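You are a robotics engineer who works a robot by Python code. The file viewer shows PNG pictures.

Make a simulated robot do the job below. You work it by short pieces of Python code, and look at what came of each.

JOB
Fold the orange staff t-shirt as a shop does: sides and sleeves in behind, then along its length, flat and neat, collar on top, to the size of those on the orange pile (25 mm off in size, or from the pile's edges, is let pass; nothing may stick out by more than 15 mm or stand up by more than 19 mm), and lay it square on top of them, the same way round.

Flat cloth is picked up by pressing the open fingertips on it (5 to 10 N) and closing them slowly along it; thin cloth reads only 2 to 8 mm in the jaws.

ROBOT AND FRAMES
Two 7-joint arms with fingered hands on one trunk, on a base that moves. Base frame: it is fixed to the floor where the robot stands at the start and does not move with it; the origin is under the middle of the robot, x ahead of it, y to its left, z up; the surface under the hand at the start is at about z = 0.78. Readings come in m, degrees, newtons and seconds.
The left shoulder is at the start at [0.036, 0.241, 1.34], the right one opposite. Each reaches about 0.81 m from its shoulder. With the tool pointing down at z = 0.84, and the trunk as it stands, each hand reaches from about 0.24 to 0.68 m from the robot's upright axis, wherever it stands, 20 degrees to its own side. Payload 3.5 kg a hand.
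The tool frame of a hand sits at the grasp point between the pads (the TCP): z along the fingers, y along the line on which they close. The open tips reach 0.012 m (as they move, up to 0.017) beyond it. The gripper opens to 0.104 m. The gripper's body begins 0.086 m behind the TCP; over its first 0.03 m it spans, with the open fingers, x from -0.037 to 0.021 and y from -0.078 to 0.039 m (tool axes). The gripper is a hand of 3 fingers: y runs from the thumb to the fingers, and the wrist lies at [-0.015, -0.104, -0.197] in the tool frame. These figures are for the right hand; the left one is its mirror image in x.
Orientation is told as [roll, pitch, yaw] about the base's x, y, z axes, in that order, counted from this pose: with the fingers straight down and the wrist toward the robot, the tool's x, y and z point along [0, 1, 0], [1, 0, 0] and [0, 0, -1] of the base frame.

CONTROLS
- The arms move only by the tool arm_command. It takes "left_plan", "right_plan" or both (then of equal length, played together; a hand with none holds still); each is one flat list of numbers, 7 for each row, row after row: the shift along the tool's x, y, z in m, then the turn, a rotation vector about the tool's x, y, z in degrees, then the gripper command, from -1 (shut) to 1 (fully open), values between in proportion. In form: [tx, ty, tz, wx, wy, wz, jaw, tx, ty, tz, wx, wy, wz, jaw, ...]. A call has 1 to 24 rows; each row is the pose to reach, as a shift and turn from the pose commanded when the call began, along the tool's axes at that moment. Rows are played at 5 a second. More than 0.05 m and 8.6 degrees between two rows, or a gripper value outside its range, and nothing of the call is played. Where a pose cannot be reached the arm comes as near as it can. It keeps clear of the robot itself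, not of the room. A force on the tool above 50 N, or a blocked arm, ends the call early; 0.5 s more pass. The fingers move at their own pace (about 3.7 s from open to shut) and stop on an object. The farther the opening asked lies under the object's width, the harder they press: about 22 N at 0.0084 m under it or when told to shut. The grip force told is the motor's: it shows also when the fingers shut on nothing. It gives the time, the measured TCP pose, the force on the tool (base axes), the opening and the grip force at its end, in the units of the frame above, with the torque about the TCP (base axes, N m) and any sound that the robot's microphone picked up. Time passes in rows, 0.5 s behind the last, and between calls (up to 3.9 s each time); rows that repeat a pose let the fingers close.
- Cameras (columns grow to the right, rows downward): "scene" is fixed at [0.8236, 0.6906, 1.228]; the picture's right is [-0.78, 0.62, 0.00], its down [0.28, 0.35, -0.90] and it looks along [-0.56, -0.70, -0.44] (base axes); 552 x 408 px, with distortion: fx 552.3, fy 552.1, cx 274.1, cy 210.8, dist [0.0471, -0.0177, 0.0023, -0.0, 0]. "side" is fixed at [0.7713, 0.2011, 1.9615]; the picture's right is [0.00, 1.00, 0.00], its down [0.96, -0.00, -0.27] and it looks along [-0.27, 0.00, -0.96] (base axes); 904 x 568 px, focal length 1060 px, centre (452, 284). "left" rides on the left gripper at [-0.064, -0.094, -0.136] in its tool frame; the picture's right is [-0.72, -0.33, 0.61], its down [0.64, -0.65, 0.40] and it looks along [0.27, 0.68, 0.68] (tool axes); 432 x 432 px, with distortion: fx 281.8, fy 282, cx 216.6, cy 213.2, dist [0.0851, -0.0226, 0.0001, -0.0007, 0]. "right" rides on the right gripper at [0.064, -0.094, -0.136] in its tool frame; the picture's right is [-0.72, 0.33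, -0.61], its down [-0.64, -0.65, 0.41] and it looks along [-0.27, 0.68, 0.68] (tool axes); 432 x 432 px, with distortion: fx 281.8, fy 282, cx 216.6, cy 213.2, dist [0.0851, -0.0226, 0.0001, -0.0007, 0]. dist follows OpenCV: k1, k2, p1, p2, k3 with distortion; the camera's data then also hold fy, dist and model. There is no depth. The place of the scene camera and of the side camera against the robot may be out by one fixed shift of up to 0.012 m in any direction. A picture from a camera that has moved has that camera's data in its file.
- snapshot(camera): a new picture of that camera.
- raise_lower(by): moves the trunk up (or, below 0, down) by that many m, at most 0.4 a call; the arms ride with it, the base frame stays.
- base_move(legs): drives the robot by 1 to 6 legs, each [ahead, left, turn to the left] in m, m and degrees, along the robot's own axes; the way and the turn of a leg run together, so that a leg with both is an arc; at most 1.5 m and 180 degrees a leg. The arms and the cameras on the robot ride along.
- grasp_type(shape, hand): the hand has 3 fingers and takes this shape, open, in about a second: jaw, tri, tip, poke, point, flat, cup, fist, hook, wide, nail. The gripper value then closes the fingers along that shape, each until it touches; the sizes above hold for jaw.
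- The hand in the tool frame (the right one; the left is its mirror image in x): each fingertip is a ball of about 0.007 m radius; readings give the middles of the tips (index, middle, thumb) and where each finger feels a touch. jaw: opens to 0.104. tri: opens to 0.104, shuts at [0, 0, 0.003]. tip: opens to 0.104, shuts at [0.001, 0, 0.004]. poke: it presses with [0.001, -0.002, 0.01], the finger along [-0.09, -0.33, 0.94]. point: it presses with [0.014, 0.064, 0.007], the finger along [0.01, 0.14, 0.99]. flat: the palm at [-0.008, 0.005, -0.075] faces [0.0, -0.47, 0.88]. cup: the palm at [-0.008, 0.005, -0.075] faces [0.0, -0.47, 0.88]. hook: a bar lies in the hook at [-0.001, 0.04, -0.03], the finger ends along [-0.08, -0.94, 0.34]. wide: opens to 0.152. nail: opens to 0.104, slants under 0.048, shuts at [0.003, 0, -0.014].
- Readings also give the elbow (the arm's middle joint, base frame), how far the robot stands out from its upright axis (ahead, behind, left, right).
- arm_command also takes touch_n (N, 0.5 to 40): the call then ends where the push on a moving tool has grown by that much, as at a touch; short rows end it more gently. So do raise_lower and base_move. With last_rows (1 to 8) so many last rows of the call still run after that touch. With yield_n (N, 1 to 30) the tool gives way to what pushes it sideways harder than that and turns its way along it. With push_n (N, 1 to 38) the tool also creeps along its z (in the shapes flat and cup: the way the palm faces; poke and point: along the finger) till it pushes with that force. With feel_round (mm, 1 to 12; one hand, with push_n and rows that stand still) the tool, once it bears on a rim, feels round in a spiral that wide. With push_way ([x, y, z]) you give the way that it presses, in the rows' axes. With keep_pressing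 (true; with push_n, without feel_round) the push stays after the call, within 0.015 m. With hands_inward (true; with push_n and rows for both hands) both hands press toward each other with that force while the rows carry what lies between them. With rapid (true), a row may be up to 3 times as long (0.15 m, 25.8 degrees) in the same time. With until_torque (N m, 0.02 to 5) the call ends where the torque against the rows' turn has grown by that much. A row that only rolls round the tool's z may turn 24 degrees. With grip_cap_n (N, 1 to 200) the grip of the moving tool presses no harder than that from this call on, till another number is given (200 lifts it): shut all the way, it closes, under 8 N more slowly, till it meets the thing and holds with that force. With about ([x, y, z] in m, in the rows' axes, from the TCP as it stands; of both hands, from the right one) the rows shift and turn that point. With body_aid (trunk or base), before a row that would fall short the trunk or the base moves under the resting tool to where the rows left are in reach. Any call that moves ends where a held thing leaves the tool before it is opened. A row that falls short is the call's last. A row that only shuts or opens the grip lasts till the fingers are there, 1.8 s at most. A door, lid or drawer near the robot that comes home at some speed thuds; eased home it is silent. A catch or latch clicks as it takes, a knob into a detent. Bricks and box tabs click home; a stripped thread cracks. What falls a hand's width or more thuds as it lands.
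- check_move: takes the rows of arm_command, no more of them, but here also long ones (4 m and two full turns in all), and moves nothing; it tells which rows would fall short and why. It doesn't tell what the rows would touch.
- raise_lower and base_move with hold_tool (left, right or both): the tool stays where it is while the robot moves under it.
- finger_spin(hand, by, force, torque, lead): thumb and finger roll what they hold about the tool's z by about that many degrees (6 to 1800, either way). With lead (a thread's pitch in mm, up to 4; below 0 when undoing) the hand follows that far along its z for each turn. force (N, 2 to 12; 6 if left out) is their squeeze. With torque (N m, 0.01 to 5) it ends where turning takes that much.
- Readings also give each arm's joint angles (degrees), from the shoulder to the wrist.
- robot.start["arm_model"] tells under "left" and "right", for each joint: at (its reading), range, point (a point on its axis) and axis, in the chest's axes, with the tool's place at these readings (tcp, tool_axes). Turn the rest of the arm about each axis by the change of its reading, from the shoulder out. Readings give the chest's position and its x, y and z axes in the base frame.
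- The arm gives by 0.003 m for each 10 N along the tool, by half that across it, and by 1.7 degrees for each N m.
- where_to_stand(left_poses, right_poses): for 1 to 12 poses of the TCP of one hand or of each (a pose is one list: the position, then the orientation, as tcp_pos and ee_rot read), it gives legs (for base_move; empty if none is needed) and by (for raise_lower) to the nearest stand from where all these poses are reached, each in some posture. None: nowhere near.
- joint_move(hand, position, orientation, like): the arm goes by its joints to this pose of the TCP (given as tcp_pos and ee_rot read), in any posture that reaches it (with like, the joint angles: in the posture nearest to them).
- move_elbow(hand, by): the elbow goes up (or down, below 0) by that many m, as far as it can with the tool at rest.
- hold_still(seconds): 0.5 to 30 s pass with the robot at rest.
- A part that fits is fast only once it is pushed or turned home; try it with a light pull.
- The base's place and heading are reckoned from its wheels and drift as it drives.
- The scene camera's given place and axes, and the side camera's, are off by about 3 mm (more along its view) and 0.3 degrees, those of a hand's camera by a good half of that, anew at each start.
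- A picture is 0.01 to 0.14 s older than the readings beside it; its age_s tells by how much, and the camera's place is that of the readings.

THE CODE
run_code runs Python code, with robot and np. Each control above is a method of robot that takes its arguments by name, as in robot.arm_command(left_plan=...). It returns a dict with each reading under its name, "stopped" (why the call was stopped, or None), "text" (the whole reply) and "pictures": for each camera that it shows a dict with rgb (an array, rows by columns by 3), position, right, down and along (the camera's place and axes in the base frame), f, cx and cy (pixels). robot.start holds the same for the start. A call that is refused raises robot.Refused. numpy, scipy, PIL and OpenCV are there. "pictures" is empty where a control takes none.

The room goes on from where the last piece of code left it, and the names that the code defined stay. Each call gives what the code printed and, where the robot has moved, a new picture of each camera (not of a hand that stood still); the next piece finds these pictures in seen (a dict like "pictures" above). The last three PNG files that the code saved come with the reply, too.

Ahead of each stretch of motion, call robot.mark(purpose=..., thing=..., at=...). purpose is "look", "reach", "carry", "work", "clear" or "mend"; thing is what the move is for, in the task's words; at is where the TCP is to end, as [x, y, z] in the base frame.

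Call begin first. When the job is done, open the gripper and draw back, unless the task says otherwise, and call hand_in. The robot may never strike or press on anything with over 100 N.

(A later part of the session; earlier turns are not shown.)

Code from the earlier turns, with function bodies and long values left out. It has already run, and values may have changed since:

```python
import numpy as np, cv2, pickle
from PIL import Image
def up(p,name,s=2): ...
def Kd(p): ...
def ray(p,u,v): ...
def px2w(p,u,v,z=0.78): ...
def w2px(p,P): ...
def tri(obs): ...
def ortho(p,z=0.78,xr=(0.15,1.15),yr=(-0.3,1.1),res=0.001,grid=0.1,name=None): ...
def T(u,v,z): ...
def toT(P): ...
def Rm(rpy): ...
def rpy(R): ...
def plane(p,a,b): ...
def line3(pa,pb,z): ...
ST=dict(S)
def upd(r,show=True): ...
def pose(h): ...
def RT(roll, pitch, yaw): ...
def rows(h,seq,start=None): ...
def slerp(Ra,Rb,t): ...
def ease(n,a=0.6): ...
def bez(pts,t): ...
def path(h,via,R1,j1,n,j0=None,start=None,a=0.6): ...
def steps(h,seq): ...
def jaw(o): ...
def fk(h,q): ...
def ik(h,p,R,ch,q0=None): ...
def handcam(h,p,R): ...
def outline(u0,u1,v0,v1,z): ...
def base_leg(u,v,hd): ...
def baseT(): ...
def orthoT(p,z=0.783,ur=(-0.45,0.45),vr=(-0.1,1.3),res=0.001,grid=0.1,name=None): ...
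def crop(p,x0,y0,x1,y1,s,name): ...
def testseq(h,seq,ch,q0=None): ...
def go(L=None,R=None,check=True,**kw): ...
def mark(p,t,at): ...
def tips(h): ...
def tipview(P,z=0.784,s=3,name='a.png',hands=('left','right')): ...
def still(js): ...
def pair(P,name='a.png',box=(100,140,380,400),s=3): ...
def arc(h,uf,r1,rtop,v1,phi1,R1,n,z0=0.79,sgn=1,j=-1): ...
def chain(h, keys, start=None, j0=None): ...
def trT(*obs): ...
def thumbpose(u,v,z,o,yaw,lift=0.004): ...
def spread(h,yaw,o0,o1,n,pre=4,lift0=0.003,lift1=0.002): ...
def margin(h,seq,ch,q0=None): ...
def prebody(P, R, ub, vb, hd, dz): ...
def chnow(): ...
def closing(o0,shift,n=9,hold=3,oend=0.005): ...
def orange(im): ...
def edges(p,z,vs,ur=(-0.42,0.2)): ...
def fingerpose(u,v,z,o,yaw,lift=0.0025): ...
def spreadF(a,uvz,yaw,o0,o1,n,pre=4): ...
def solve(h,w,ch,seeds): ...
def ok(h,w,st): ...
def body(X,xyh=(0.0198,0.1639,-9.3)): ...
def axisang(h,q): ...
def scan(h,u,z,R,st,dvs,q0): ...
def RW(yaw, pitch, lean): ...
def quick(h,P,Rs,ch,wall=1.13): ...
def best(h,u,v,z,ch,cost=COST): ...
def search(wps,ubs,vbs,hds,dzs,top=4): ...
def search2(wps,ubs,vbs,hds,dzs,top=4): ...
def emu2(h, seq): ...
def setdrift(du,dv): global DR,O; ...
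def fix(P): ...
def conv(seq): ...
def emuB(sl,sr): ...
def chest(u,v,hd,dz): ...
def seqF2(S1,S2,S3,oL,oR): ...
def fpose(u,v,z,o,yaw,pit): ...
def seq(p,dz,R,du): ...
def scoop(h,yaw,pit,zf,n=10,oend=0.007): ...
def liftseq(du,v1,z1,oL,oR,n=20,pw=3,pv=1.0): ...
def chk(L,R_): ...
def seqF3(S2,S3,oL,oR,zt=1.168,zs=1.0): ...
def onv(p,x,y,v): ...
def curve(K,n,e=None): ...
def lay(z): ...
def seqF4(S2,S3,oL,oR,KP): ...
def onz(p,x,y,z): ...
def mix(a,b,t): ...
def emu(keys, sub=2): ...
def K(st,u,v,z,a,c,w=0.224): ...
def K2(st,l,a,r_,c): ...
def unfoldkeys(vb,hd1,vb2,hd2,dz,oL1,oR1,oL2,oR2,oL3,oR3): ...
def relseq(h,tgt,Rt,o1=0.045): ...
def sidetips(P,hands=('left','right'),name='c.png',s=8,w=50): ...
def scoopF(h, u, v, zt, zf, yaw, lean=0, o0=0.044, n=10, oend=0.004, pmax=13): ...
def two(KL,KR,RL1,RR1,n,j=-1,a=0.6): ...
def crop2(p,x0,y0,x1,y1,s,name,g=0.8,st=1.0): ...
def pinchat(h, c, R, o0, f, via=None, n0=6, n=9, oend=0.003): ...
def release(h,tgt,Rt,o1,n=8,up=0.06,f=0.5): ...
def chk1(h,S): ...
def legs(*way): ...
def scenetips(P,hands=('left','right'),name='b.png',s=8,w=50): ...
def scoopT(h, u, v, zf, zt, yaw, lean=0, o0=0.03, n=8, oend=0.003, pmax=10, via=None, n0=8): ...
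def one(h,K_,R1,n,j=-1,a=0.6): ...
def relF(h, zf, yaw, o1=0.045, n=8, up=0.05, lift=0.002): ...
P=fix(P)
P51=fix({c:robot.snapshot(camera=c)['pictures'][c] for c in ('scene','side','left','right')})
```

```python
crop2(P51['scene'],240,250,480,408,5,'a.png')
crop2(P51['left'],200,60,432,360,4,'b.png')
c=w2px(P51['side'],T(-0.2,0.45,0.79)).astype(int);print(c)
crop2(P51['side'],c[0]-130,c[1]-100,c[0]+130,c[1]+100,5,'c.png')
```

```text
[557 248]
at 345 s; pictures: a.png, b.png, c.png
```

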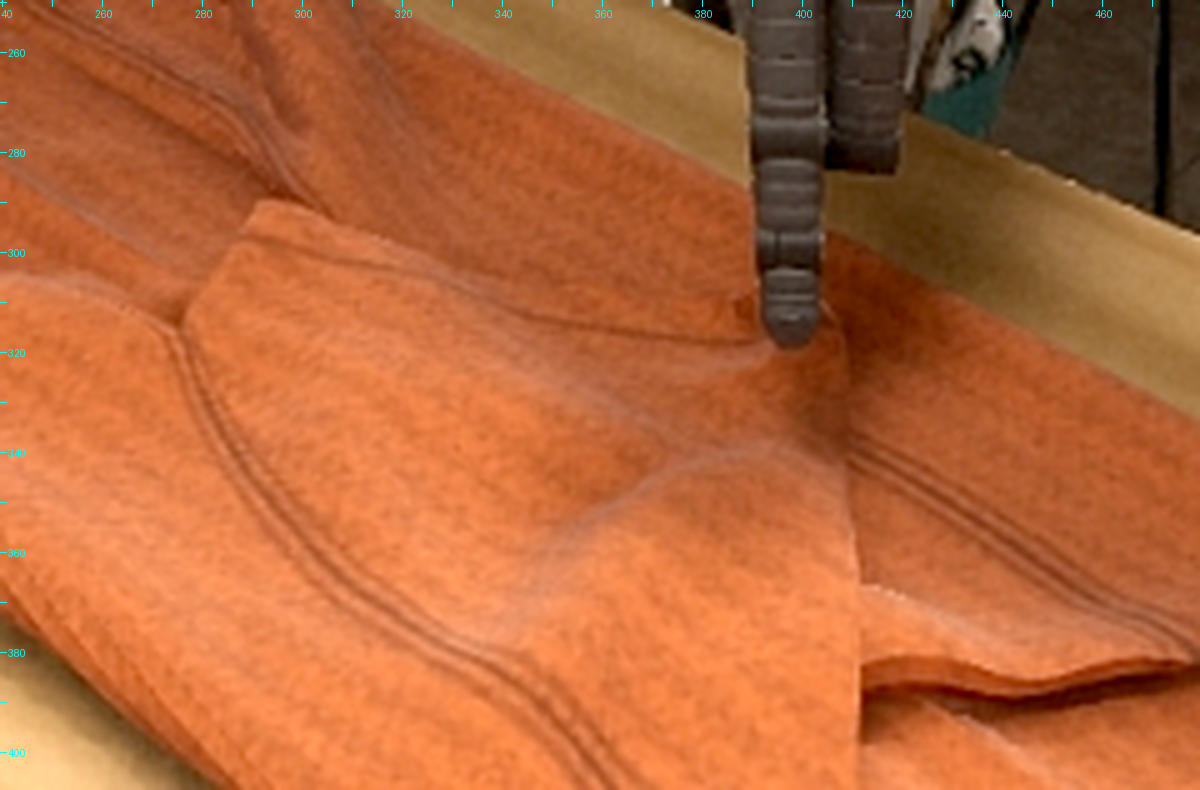

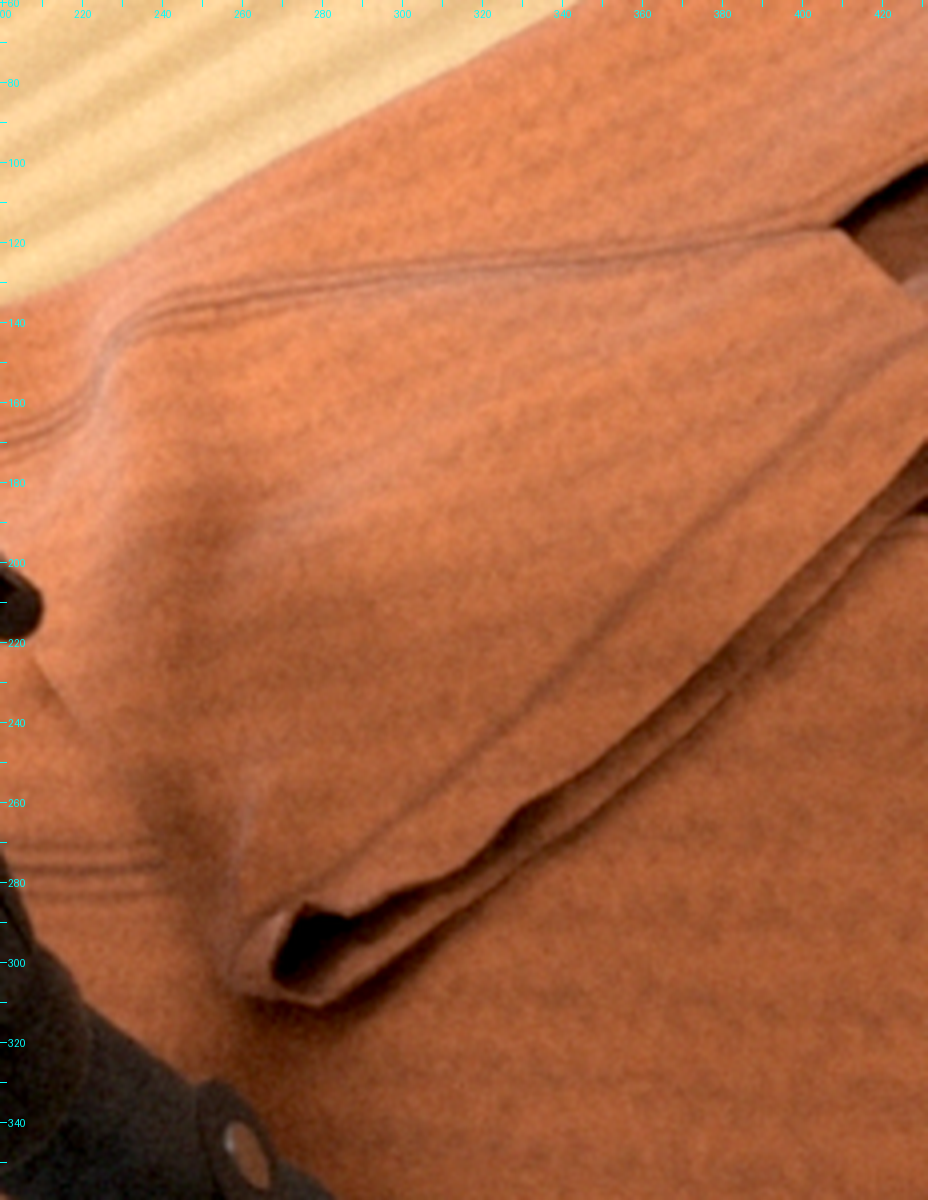

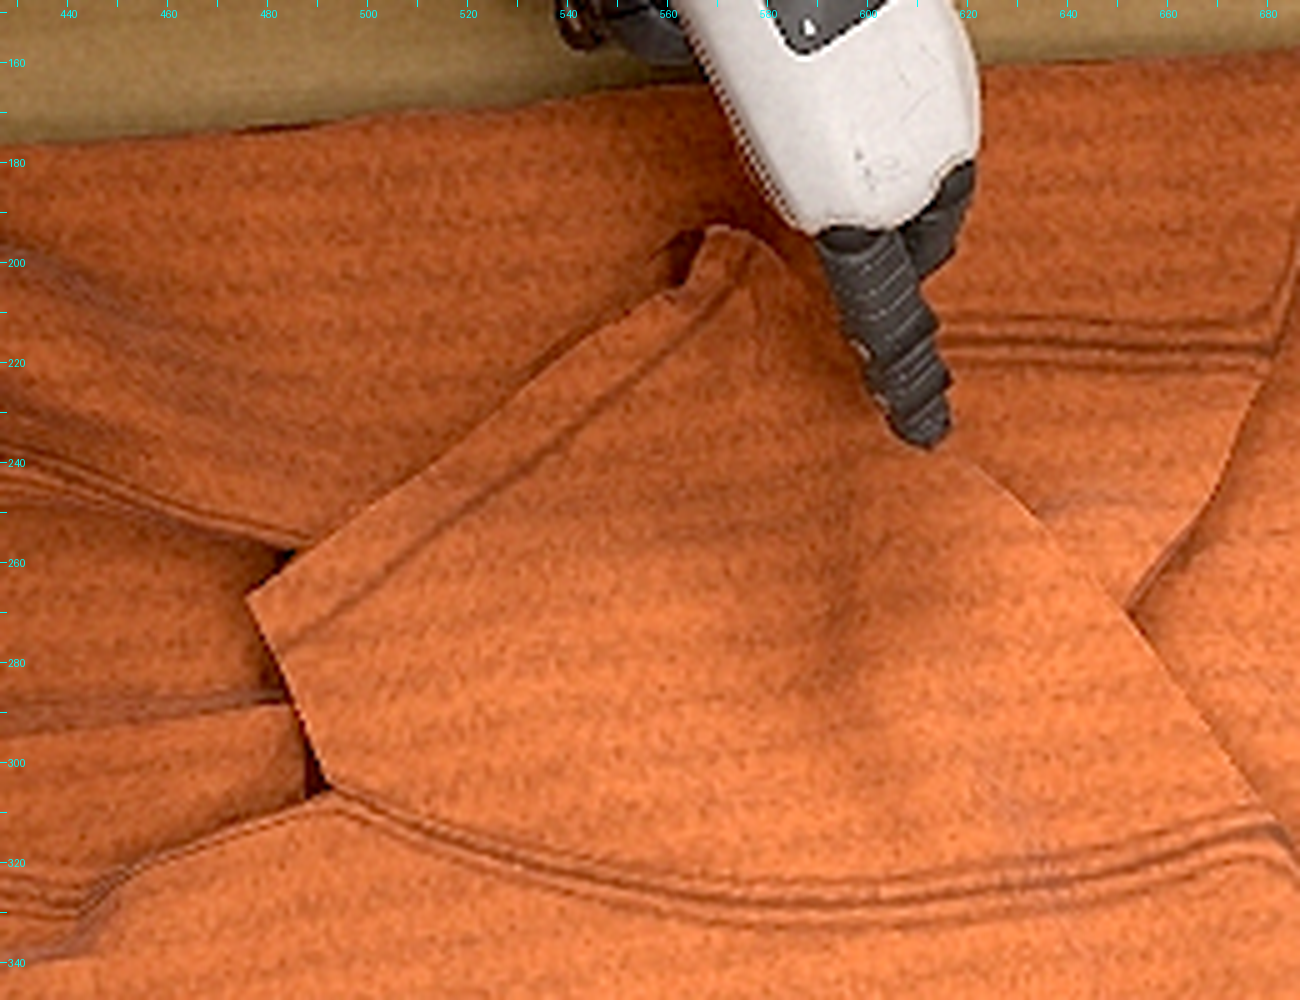

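```python
P=P51
print('underarm cuff corner',trT((P['side'],476.3,266.5),(P['scene'],292,290)))
print('armpit',trT((P['side'],492,304),(P['scene'],276,315),(P['left'],409,117)))
print('cuff top corner',trT((P['side'],569,193),(P['left'],276,285.5)))
print('cuff notch',trT((P['side'],563,205),(P['left'],288,288)))
print('cuff low',trT((P['side'],556,200),(P['left'],279,311)))
print('seam bump',trT((P['side'],632,326),(P['left'],236,141)))
print('near shoulder flap', trT((P['side'],681,216),(P['scene'],476,381)))
```

```text
underarm cuff corner (array([-0.184,  0.352,  0.81 ]), array([0., 0.]))
armpit (array([-0.141,  0.365,  0.798]), array([0.   , 0.001, 0.001]))
cuff top corner (array([-0.253,  0.463,  0.814]), array([0.007, 0.007]))
cuff notch (array([-0.249,  0.46 ,  0.793]), array([0.003, 0.003]))
cuff low (array([-0.261,  0.46 ,  0.794]), array([0.005, 0.005]))
seam bump (array([-0.094,  0.512,  0.799]), array([0.006, 0.006]))
near shoulder flap (array([-0.219,  0.596,  0.793]), array([0.002, 0.002]))
at 345 s; pictures: none, as the robot has not moved
```

```python
F=(-0.134,0.462,0.7925)
a=fingerpose(*F,0.045,32,0.0015)
mark('mend','orange staff t-shirt: smooth the cuff flat',a[0])
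upd(robot.grasp_type(shape='jaw',hand='left'))
S=path('left',[a[0]+np.array([0,0,0.055]),a[0]+np.array([0,0,0.03]),a[0]],a[1],a[2],11,j0=1)
S=[(p,R,min(j,1-(1-a[2])*min(1,(k+1)/9))) for k,(p,R,j) in enumerate(S)]
S+=[a]+[fingerpose(*F,0.045+0.057*t,32,0.0015) for t in np.arange(1,12)/11]
print(steps('left',S),len(S))
go(L=S)
print([toT(t).round(4) for t in tips('left')])
```

```text
t 346.6 stopped None
  left T [-0.248  0.47   0.849] rot [0.2, 0.7, 37.1] F [0.4, 0.4, -0.7] open 0.0942 gf 0.0
  right T [-0.179 -0.009  0.846] rot [0.0, 1.1, 12.0] F [0.1, 0.2, -1.0] open 0.0456 gf 0.0
(np.float64(0.018), np.float64(0.2)) 23
t 352.2 stopped None
  left T [-0.183  0.431  0.797] rot [-0.2, 0.1, 38.8] F [0.8, 1.0, 0.4] open 0.1011 gf 0.0
  right T [-0.179 -0.009  0.846] rot [0.0, 1.1, 12.0] F [0.0, 0.5, -0.5] open 0.0456 gf 0.0
[array([-0.131,  0.456,  0.794]), array([-0.135,  0.474,  0.794]), array([-0.234,  0.401,  0.795])]
at 352 s; pictures: scene, left, side
```

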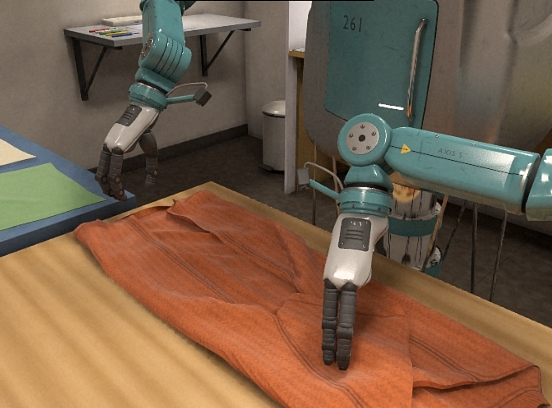

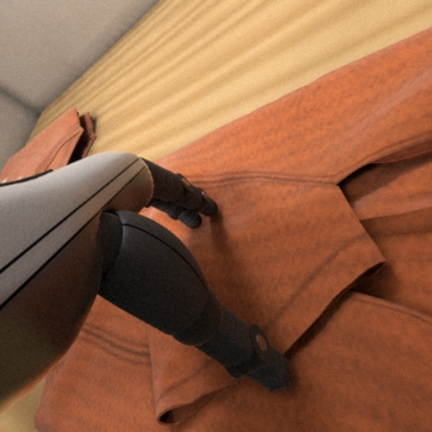

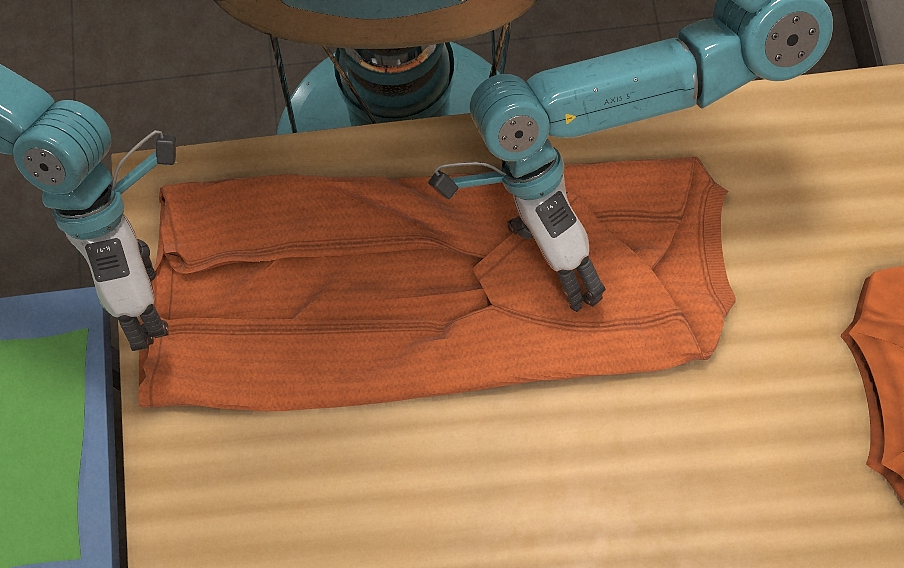

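```python
P52=fix(seen)
print(ST.keys())
print({k:ST[k] for k in ST if 'chest' in k or 'trunk' in k or 'stands' in k or 'elbow' in k or 'joint' in k})
```

```text
dict_keys(['stopped', 'text', 'time', 'left_tcp_pos', 'left_ee_rot', 'left_force', 'left_moment', 'left_opening', 'left_gripper_force', 'left_shape', 'left_fingertips', 'left_joint angles', 'left_elbow', 'right_tcp_pos', 'right_ee_rot', 'right_force', 'right_moment', 'right_opening', 'right_gripper_force', 'right_shape', 'right_fingertips', 'right_joint angles', 'right_elbow', 'trunk travel left (down, up)', 'robot x, y, heading', 'stands out', 'chest position', 'chest axes', 'pictures', 'arm_model', "left joints allow a turn about the tool's z of", "right joints allow a turn about the tool's z of", 'left_mean force', 'right_mean force', 'cut short', 'stops so far', 'stopped in leg 1'])
{'left_joint angles': [35.5, 36.7, -74.5, 119.4, 2.9, -104.2, 107.9], 'left_elbow': [0.225, 0.516, 1.012], 'right_joint angles': [57.1, 65.7, -85.6, 122.7, 24.9, -53.6, 66.2], 'right_elbow': [0.229, -0.386, 1.14], 'trunk travel left (down, up)': [-0.329, 0.425], 'stands out': [0.49, 0.24, 0.46, 0.57], 'chest position': [0.08, 0.114, 1.2349], 'chest axes': [[0.9942, 0.0217, -0.1053], [-0.0218, 0.9998, 0.0], [0.1053, 0.0023, 0.9944]], "left joints allow a turn about the tool's z of": [100.0, -20.0], "right joints allow a turn about the tool's z of": [120.0, -30.0]}
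at 352 s; pictures: none, as the robot has not moved
```

```python
def emuF1(hd,dz,bv,y=84):
    s0=(-0.635,bv,hd,dz);s1=(-0.61,bv+0.37,hd,dz)
    cur=((*baseT()[0],baseT()[1],-0.11))
    keys=[K2(s0,(-0.308,0.08,0.87),(y-5,0,0),(-0.095,0.0,0.87),(y-20,0,0)),
      K2(s0,(-0.308,0.03,0.85),(y,0,0),(-0.095,-0.003,0.85),(y,0,0)),
      K2(s0,(-0.308,0.03,0.785),(y,0,0),(-0.095,-0.003,0.785),(y,0,0)),
      K2(s0,(-0.305,0.11,0.97),(y,5,0),(-0.092,0.08,0.97),(y,5,0)),
      K2(s1,(-0.28,0.48,0.97),(y,5,0),(-0.067,0.45,0.97),(y,5,0)),
      K2(s1,(-0.28,0.59,0.80),(y,10,0),(-0.067,0.56,0.80),(y,10,0)),
      K2(s1,(-0.275,0.58,0.79),(y,0,0),(-0.072,0.55,0.79),(y,0,0)),
      K2(s1,(-0.22,0.60,0.97),(80,5,0),(-0.02,0.58,0.97),(78,-8,5)),
      K2(s1,(-0.11,0.62,1.13),(80,10,8),(0.10,0.60,1.13),(72,-20,14))]
    return emu(keys,2)
for hd,dz,bv in ((38,-0.11,-0.10),(38,-0.06,-0.10),(34,-0.11,-0.10),(38,-0.11,-0.15),(38,-0.06,-0.15)):
    print(hd,dz,bv,emuF1(hd,dz,bv),'\n')
```

```text
38 -0.11 -0.1 every row is in reach 

38 -0.06 -0.1 left hand would fall short: row 4 (row 4: the arm would meet the robot's body; short by 0.031 m and 0.0 degrees; another posture of the arm reaches the last pose; with body_aid the robot looks for a p | right hand would fall short: row 10 (row 10: the arm is stretched; short by 0.012 m and 0.0 degrees; another posture of the arm reaches the last pose; with body_aid the robot looks for a place from wh 

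34 -0.11 -0.1 every row is in reach 

38 -0.11 -0.15 right hand would fall short: row 10 (row 10: the arm is stretched; short by 0.016 m and 0.0 degrees; another posture of the arm reaches the last pose; with body_aid the robot looks for a place from wh 

38 -0.06 -0.15 right hand would fall short: row 10, 11, 12, 13, 16 (row 10: the arm is stretched; short by 0.055 m and 2.0 degrees; the last pose is in reach with the trunk moved by -0.05 m; with body_aid the robot
at 353 s; pictures: scene, side
```

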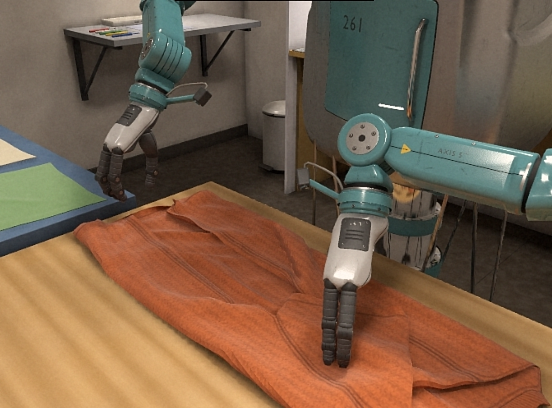

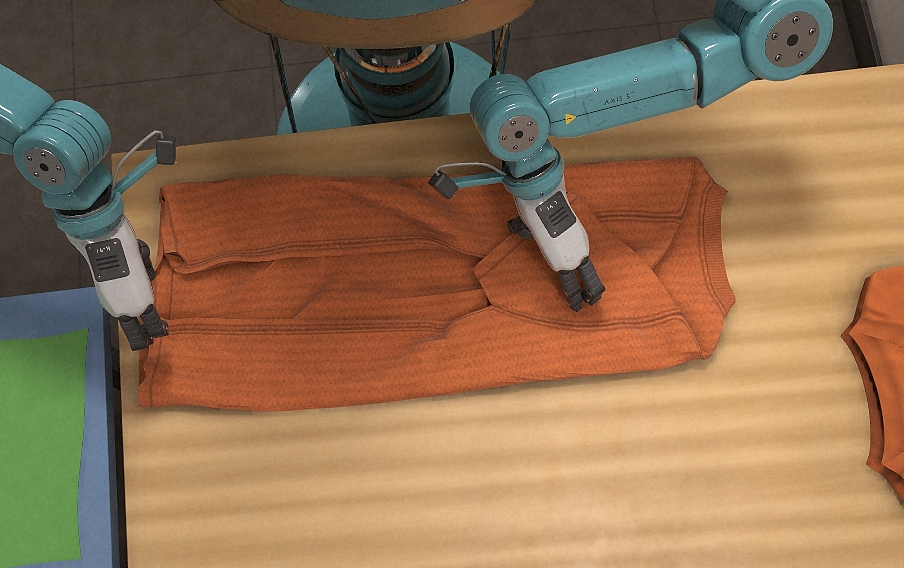

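```python
S0=(-0.64,-0.11,36)
cv=conv([(S0,T(-0.308,0.04,0.865),RW(84,0,0)),(S0,T(-0.095,0.005,0.865),RW(84,0,0))])
print([toT(c[0]).round(3) for c in cv])
pl=pose('left')[0]
L=path('left',[pl+np.array([0,0,0.10]),cv[0][0]+np.array([0,0,0.02]),cv[0][0]],cv[0][1],jaw(0.042),12,j0=jaw(0.1))
R_=path('right',[cv[1][0]],cv[1][1],jaw(0.042),12)
print(steps('left',L),steps('right',R_))
mark('reach','hem corners of the orange staff t-shirt',T(-0.308,0.03,0.79))
go(L,R_)
lg=legs((-0.638,0.16,8),S0);print(lg)
upd(robot.base_move(legs=lg));print(baseT())
```

```text
[array([-0.227,  0.175,  0.865]), array([-0.091,  0.006,  0.865])]
(np.float64(0.043), np.float64(1.1)) (np.float64(0.01), np.float64(4.1))
t 354.0 stopped stopped in row 3 (left hand): the held thing left the tool; the commanded pose is now the measured one
  left T [-0.187  0.41   0.839] rot [-0.4, 0.0, 40.6] F [0.1, 0.3, -0.1] open 0.0918 gf 0.1
  right T [-0.164 -0.006  0.849] rot [0.0, 0.7, 18.4] F [-0.3, 0.9, -0.2] open 0.0418 gf 0.1
[[-0.06620006487867464, -0.12305700425192778, 13.75], [-0.1040302499517514, -0.2520914704260673, 28.000000000000004]]
t 357.1 stopped None
  left T [-0.432  0.24   0.839] rot [-0.3, 0.0, 82.1] F [-0.5, -0.1, -0.9] open 0.0893 gf 0.0
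  right T [-0.139 -0.057  0.849] rot [0.1, 0.7, 59.8] F [-0.3, 0.5, 0.0] open 0.0418 gf 0.0
(array([-0.638, -0.113]), np.float64(35.8))
at 357 s; pictures: scene, right, left, side
```

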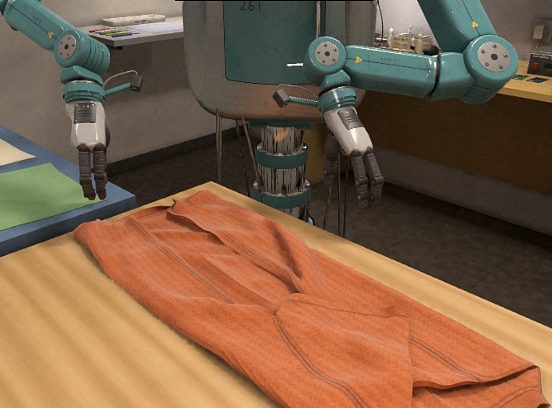

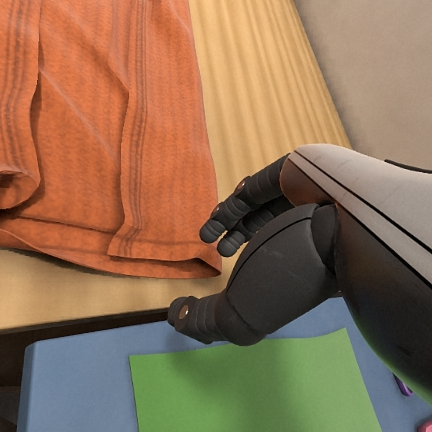

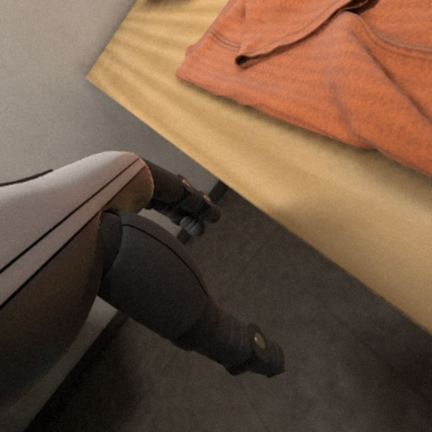

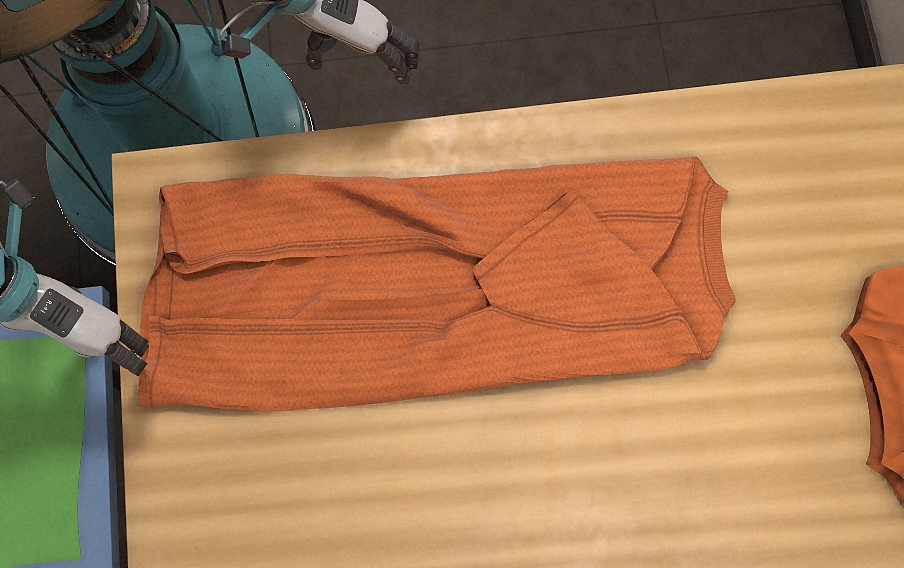

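```python
P53=fix(seen);P=P53
scenetips(P,name='a.png')
crop2(P['right'],0,130,240,310,5,'b.png')
orthoT(P['side'],0.786,(-0.40,0.0),(-0.10,0.70),0.0006,0.05,'c.png')
```

```text
at 357 s; pictures: a.png, b.png, c.png
```

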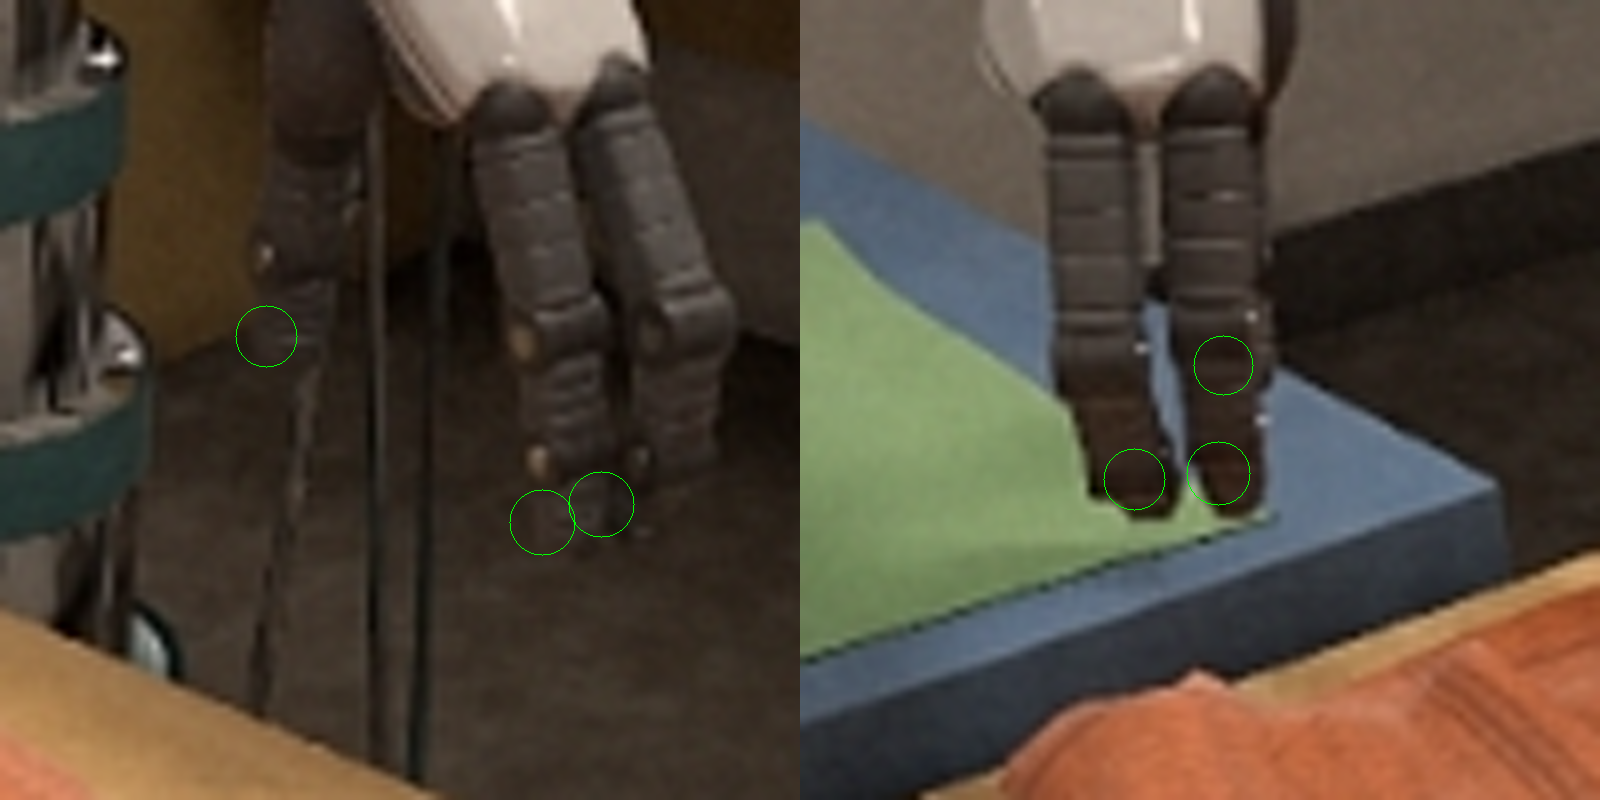

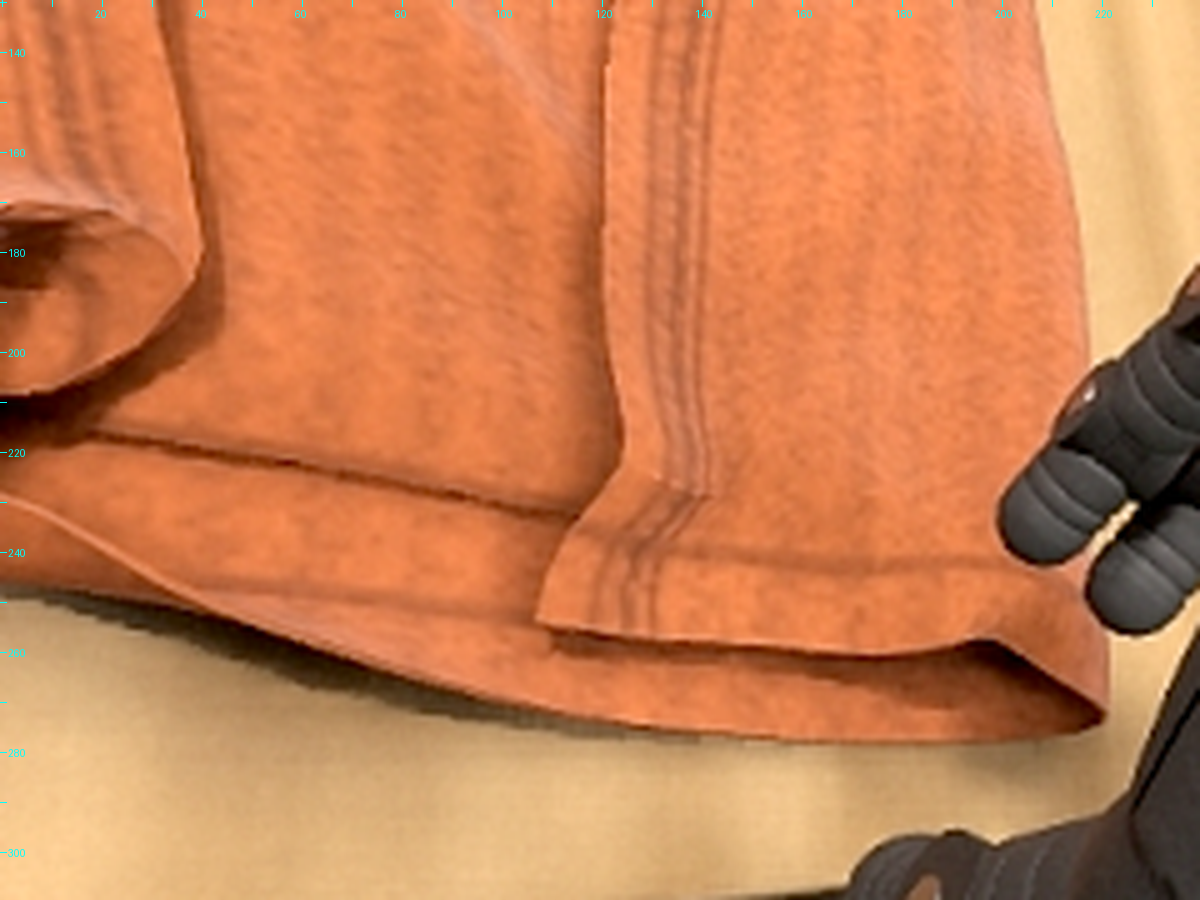

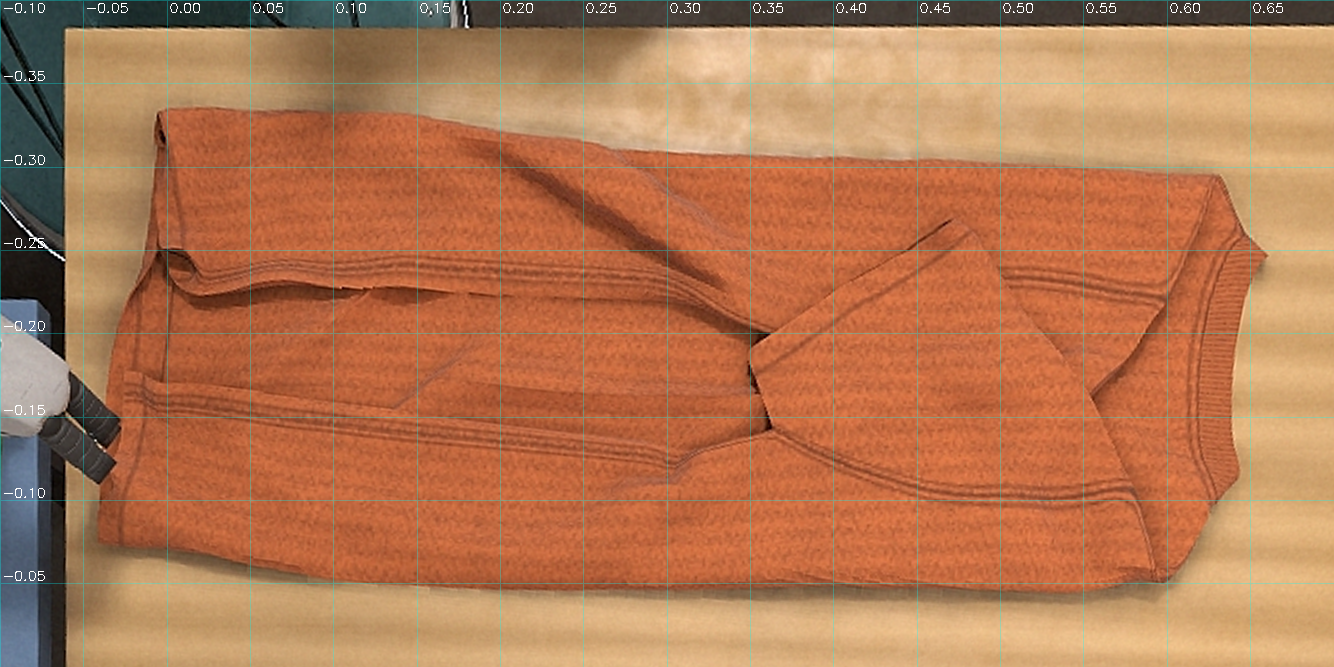

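```python
print('far hem corner  right cam',onz(P['right'],220.5,273,0.783),' side',onz(P['side'],138.5,406,0.783))
print('table corner left cam',onz(P['left'],85.5,77,0.78),' side',onz(P['side'],112,153.5,0.78))
print('near hem corner left cam',onz(P['left'],175,76,0.784),' side',onz(P['side'],160.5,187,0.784))
print('flap corner right cam',onz(P['right'],107,254,0.787),' side',onz(P['side'],149,316.5,0.787))
a=orthoT(P['side'],0.78,(-0.42,-0.02),(-0.10,0.2),0.0006,0.05)
b=orthoT(P['left'],0.78,(-0.42,-0.02),(-0.10,0.2),0.0006,0.05)
c=orthoT(P['right'],0.78,(-0.42,-0.02),(-0.10,0.2),0.0006,0.05)
Image.fromarray(np.hstack([a,b,c])).save('a.png')
sidetips(P,name='b.png')
```

```text
far hem corner  right cam [-0.072 -0.044  0.783]  side [-0.076 -0.042  0.783]
table corner left cam [-0.386  1.192  0.78 ]  side [-0.386 -0.062  0.78 ]
near hem corner left cam [-0.296  0.624  0.784]  side [-0.334 -0.005  0.784]
flap corner right cam [-0.177 -0.029  0.787]  side [-0.176 -0.025  0.787]
at 357 s; pictures: a.png, b.png
```

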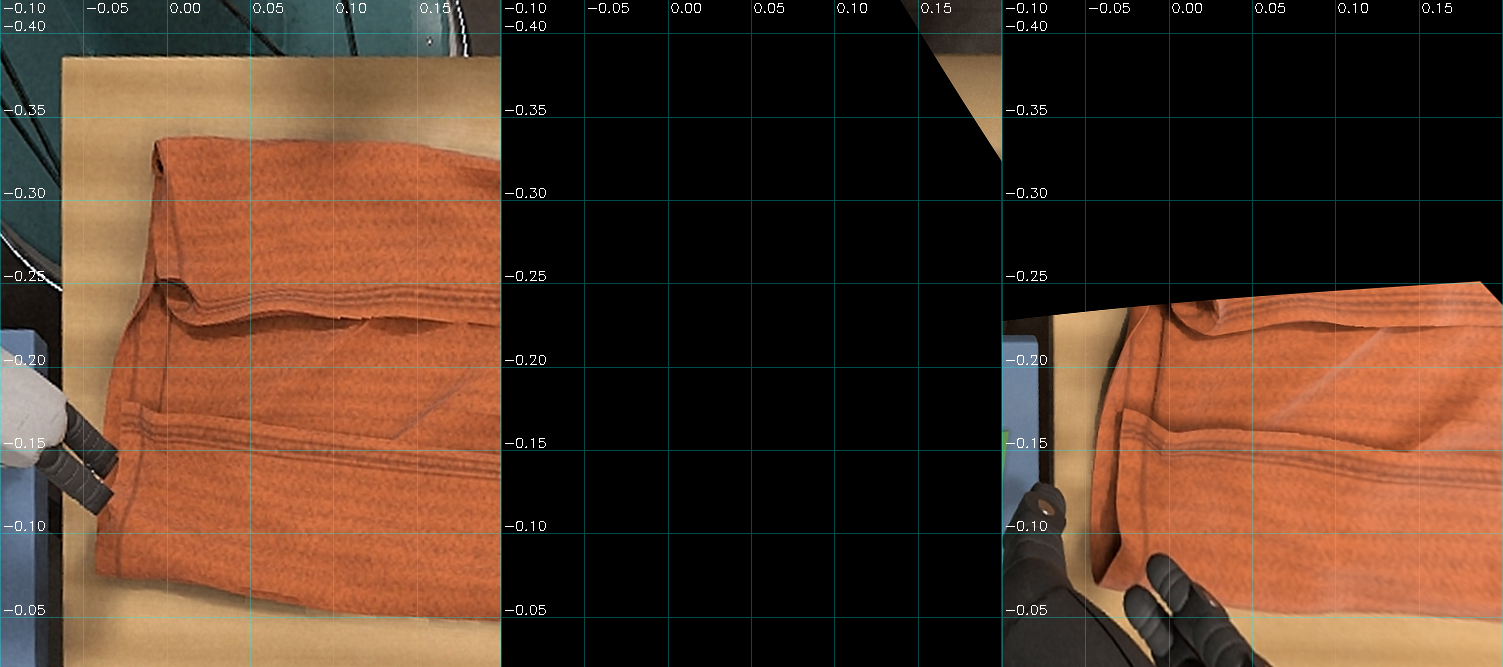

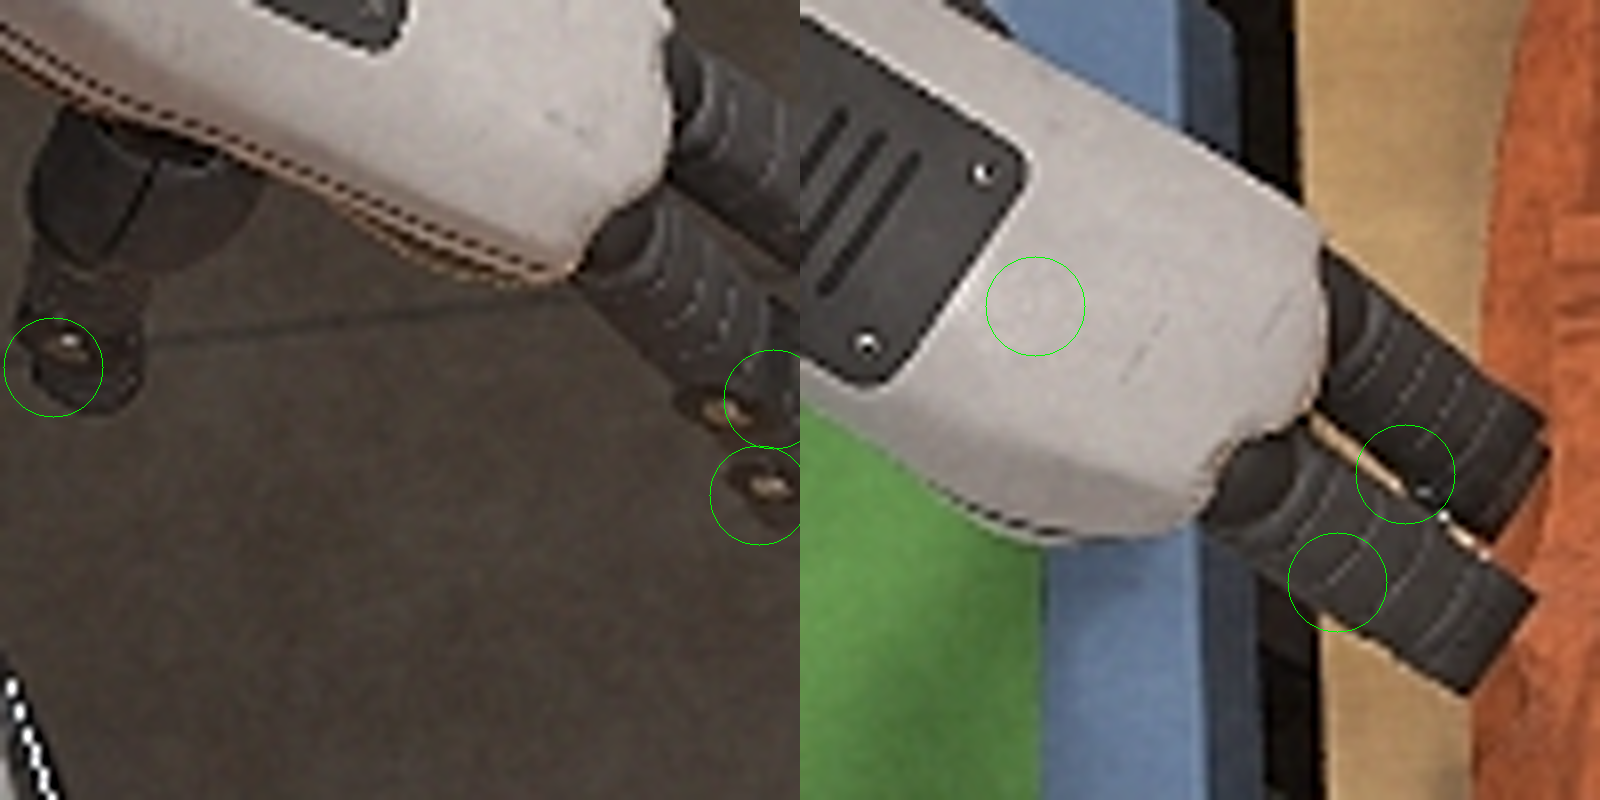

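```python
setdrift(-0.0095,-0.0045)
Rh=RW(84,-1,0)
cl=T(-0.310,0.0355,0.798);cr=T(-0.092,0.007,0.798)
up=lambda z:np.array([0,0,z])
L=path('left',[pose('left')[0]*0.5+cl*0.5+up(0.05),cl+up(0.06),cl],Rh,jaw(0.046),12,j0=jaw(0.085))
L=[(p,R,max(jaw(0.046),jaw(0.085-0.0055*k))) for k,(p,R,j) in enumerate(L)]
R_=path('right',[cr+up(0.06),cr+up(0.04),cr],Rh,jaw(0.046),12)
print(steps('left',L),steps('right',R_))
mark('reach','hem corners of the orange staff t-shirt',cl)
go(L,R_)
```

```text
(np.float64(0.034), np.float64(1.0)) (np.float64(0.013), np.float64(3.5))
t 360.0 stopped None
  left T [-0.31   0.035  0.798] rot [-0.2, -1.0, 91.0] F [-0.3, 0.3, 0.4] open 0.0465 gf 0.1
  right T [-0.092  0.007  0.798] rot [0.0, -1.1, 91.1] F [-0.8, 0.1, 0.8] open 0.0453 gf 0.1
at 360 s; pictures: scene, right, left, side
```

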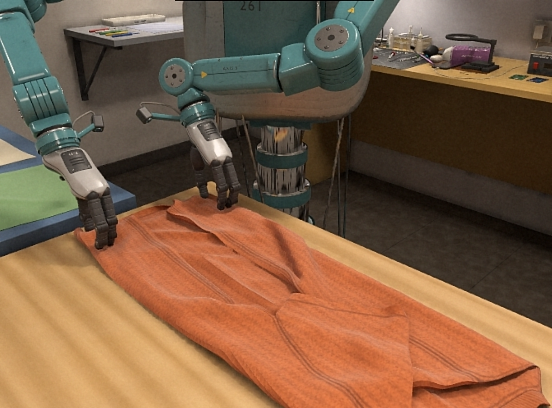

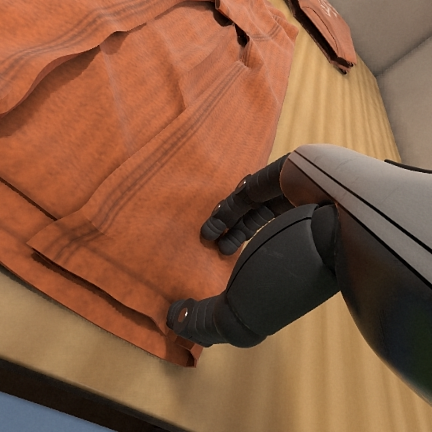

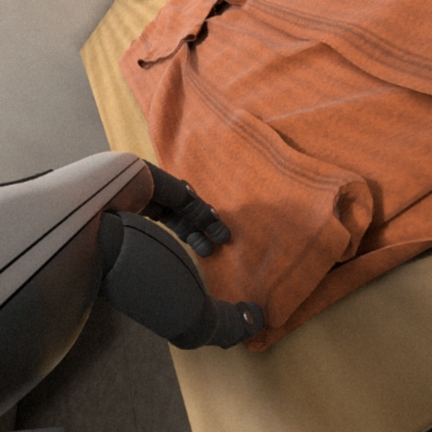

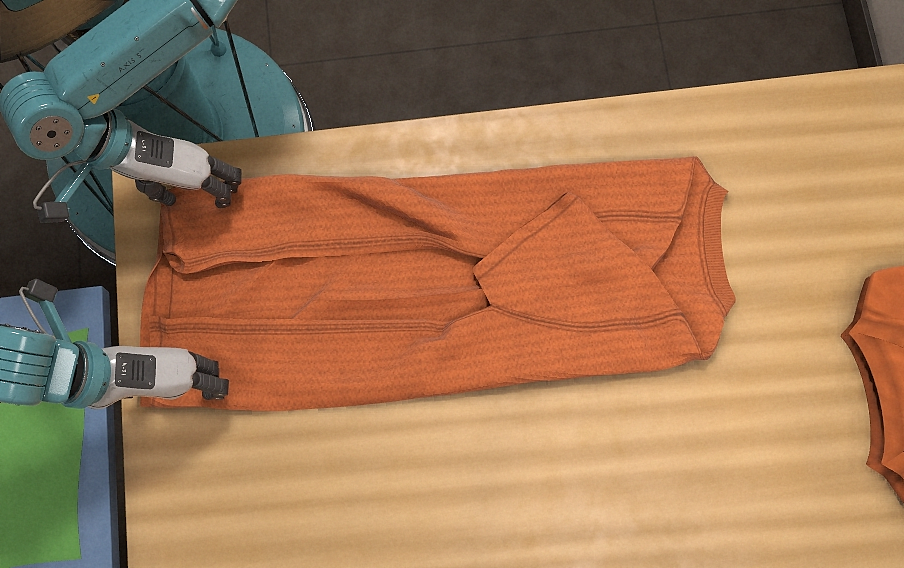

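```python
mark('work','pinch the hem corners of the orange staff t-shirt',cl)
j0=jaw(0.046)
r=upd(robot.arm_command(left_plan=still([j0]*6)+closing(0.046,0.007,11,3),right_plan=still([j0]*6)+closing(0.046,0.018,11,3),push_n=7.5))
print(r['text'][:1500])
```

```text
t 364.7 stopped None
  left T [-0.308  0.041  0.793] rot [-0.4, -1.2, 91.0] F [0.7, -0.4, 8.4] open 0.0068 gf 22.0
  right T [-0.09   0.026  0.793] rot [-0.1, -1.3, 91.1] F [-0.6, -3.0, 7.9] open 0.0093 gf 22.3
time: 364.7
left_tcp_pos: [0.3339, -0.0998, 0.7933]
left_ee_rot: [-0.4, -1.2, 91.0]
left_force: [0.7, -0.4, 8.4]
left_mean force: [0.25, -0.79, 8.34]
left_moment: [0.03, -0.04, -0.01]
left_opening: 0.0068
left_gripper_force: 22.0
left_shape: jaw
left_fingertips: [[-0.0048, 0.0102, 0.0035], [0.0109, 0.0086, 0.0031], [0.0005, -0.0053, 0.0011]]
left_joint angles: [54.9, -15.8, -99.2, 72.4, 27.0, -112.0, 139.5]
left_elbow: [0.132, -0.008, 1.044]
right_tcp_pos: [0.5526, -0.0891, 0.7933]
right_ee_rot: [-0.1, -1.3, 91.1]
right_force: [-0.6, -3.0, 7.9]
right_mean force: [-1.04, -2.66, 7.88]
right_moment: [0.1, 0.03, 0.02]
right_opening: 0.0093
right_gripper_force: 22.3
right_shape: jaw
right_fingertips: [[0.004, 0.01, 0.0032], [-0.0113, 0.0106, 0.0031], [0.001, -0.0074, 0.0007]]
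right_joint angles: [69.1, 46.7, -97.0, 81.8, 85.7, -24.1, -17.1]
right_elbow: [0.514, -0.433, 1.127]
left joints allow a turn about the tool's z of: [150.0, -10.0]
right joints allow a turn about the tool's z of: [0.0, 0.0]
trunk travel left (down, up): [-0.329, 0.425]
robot x, y, heading: [0.0253, -0.2891, 42.8]
stands out: [0.57, 0.24, 0.31, 0.51]
chest position: [0.0519, -0.2611, 1.2352]
chest axes: [[0.7301, 0.6754, -0.104], [-0.6791, 0.734, -0.0001], [0.0763, 0.0707, 0.9946]]
stops so far: 1
at 365 s; pictures: scene, right, left, side
```

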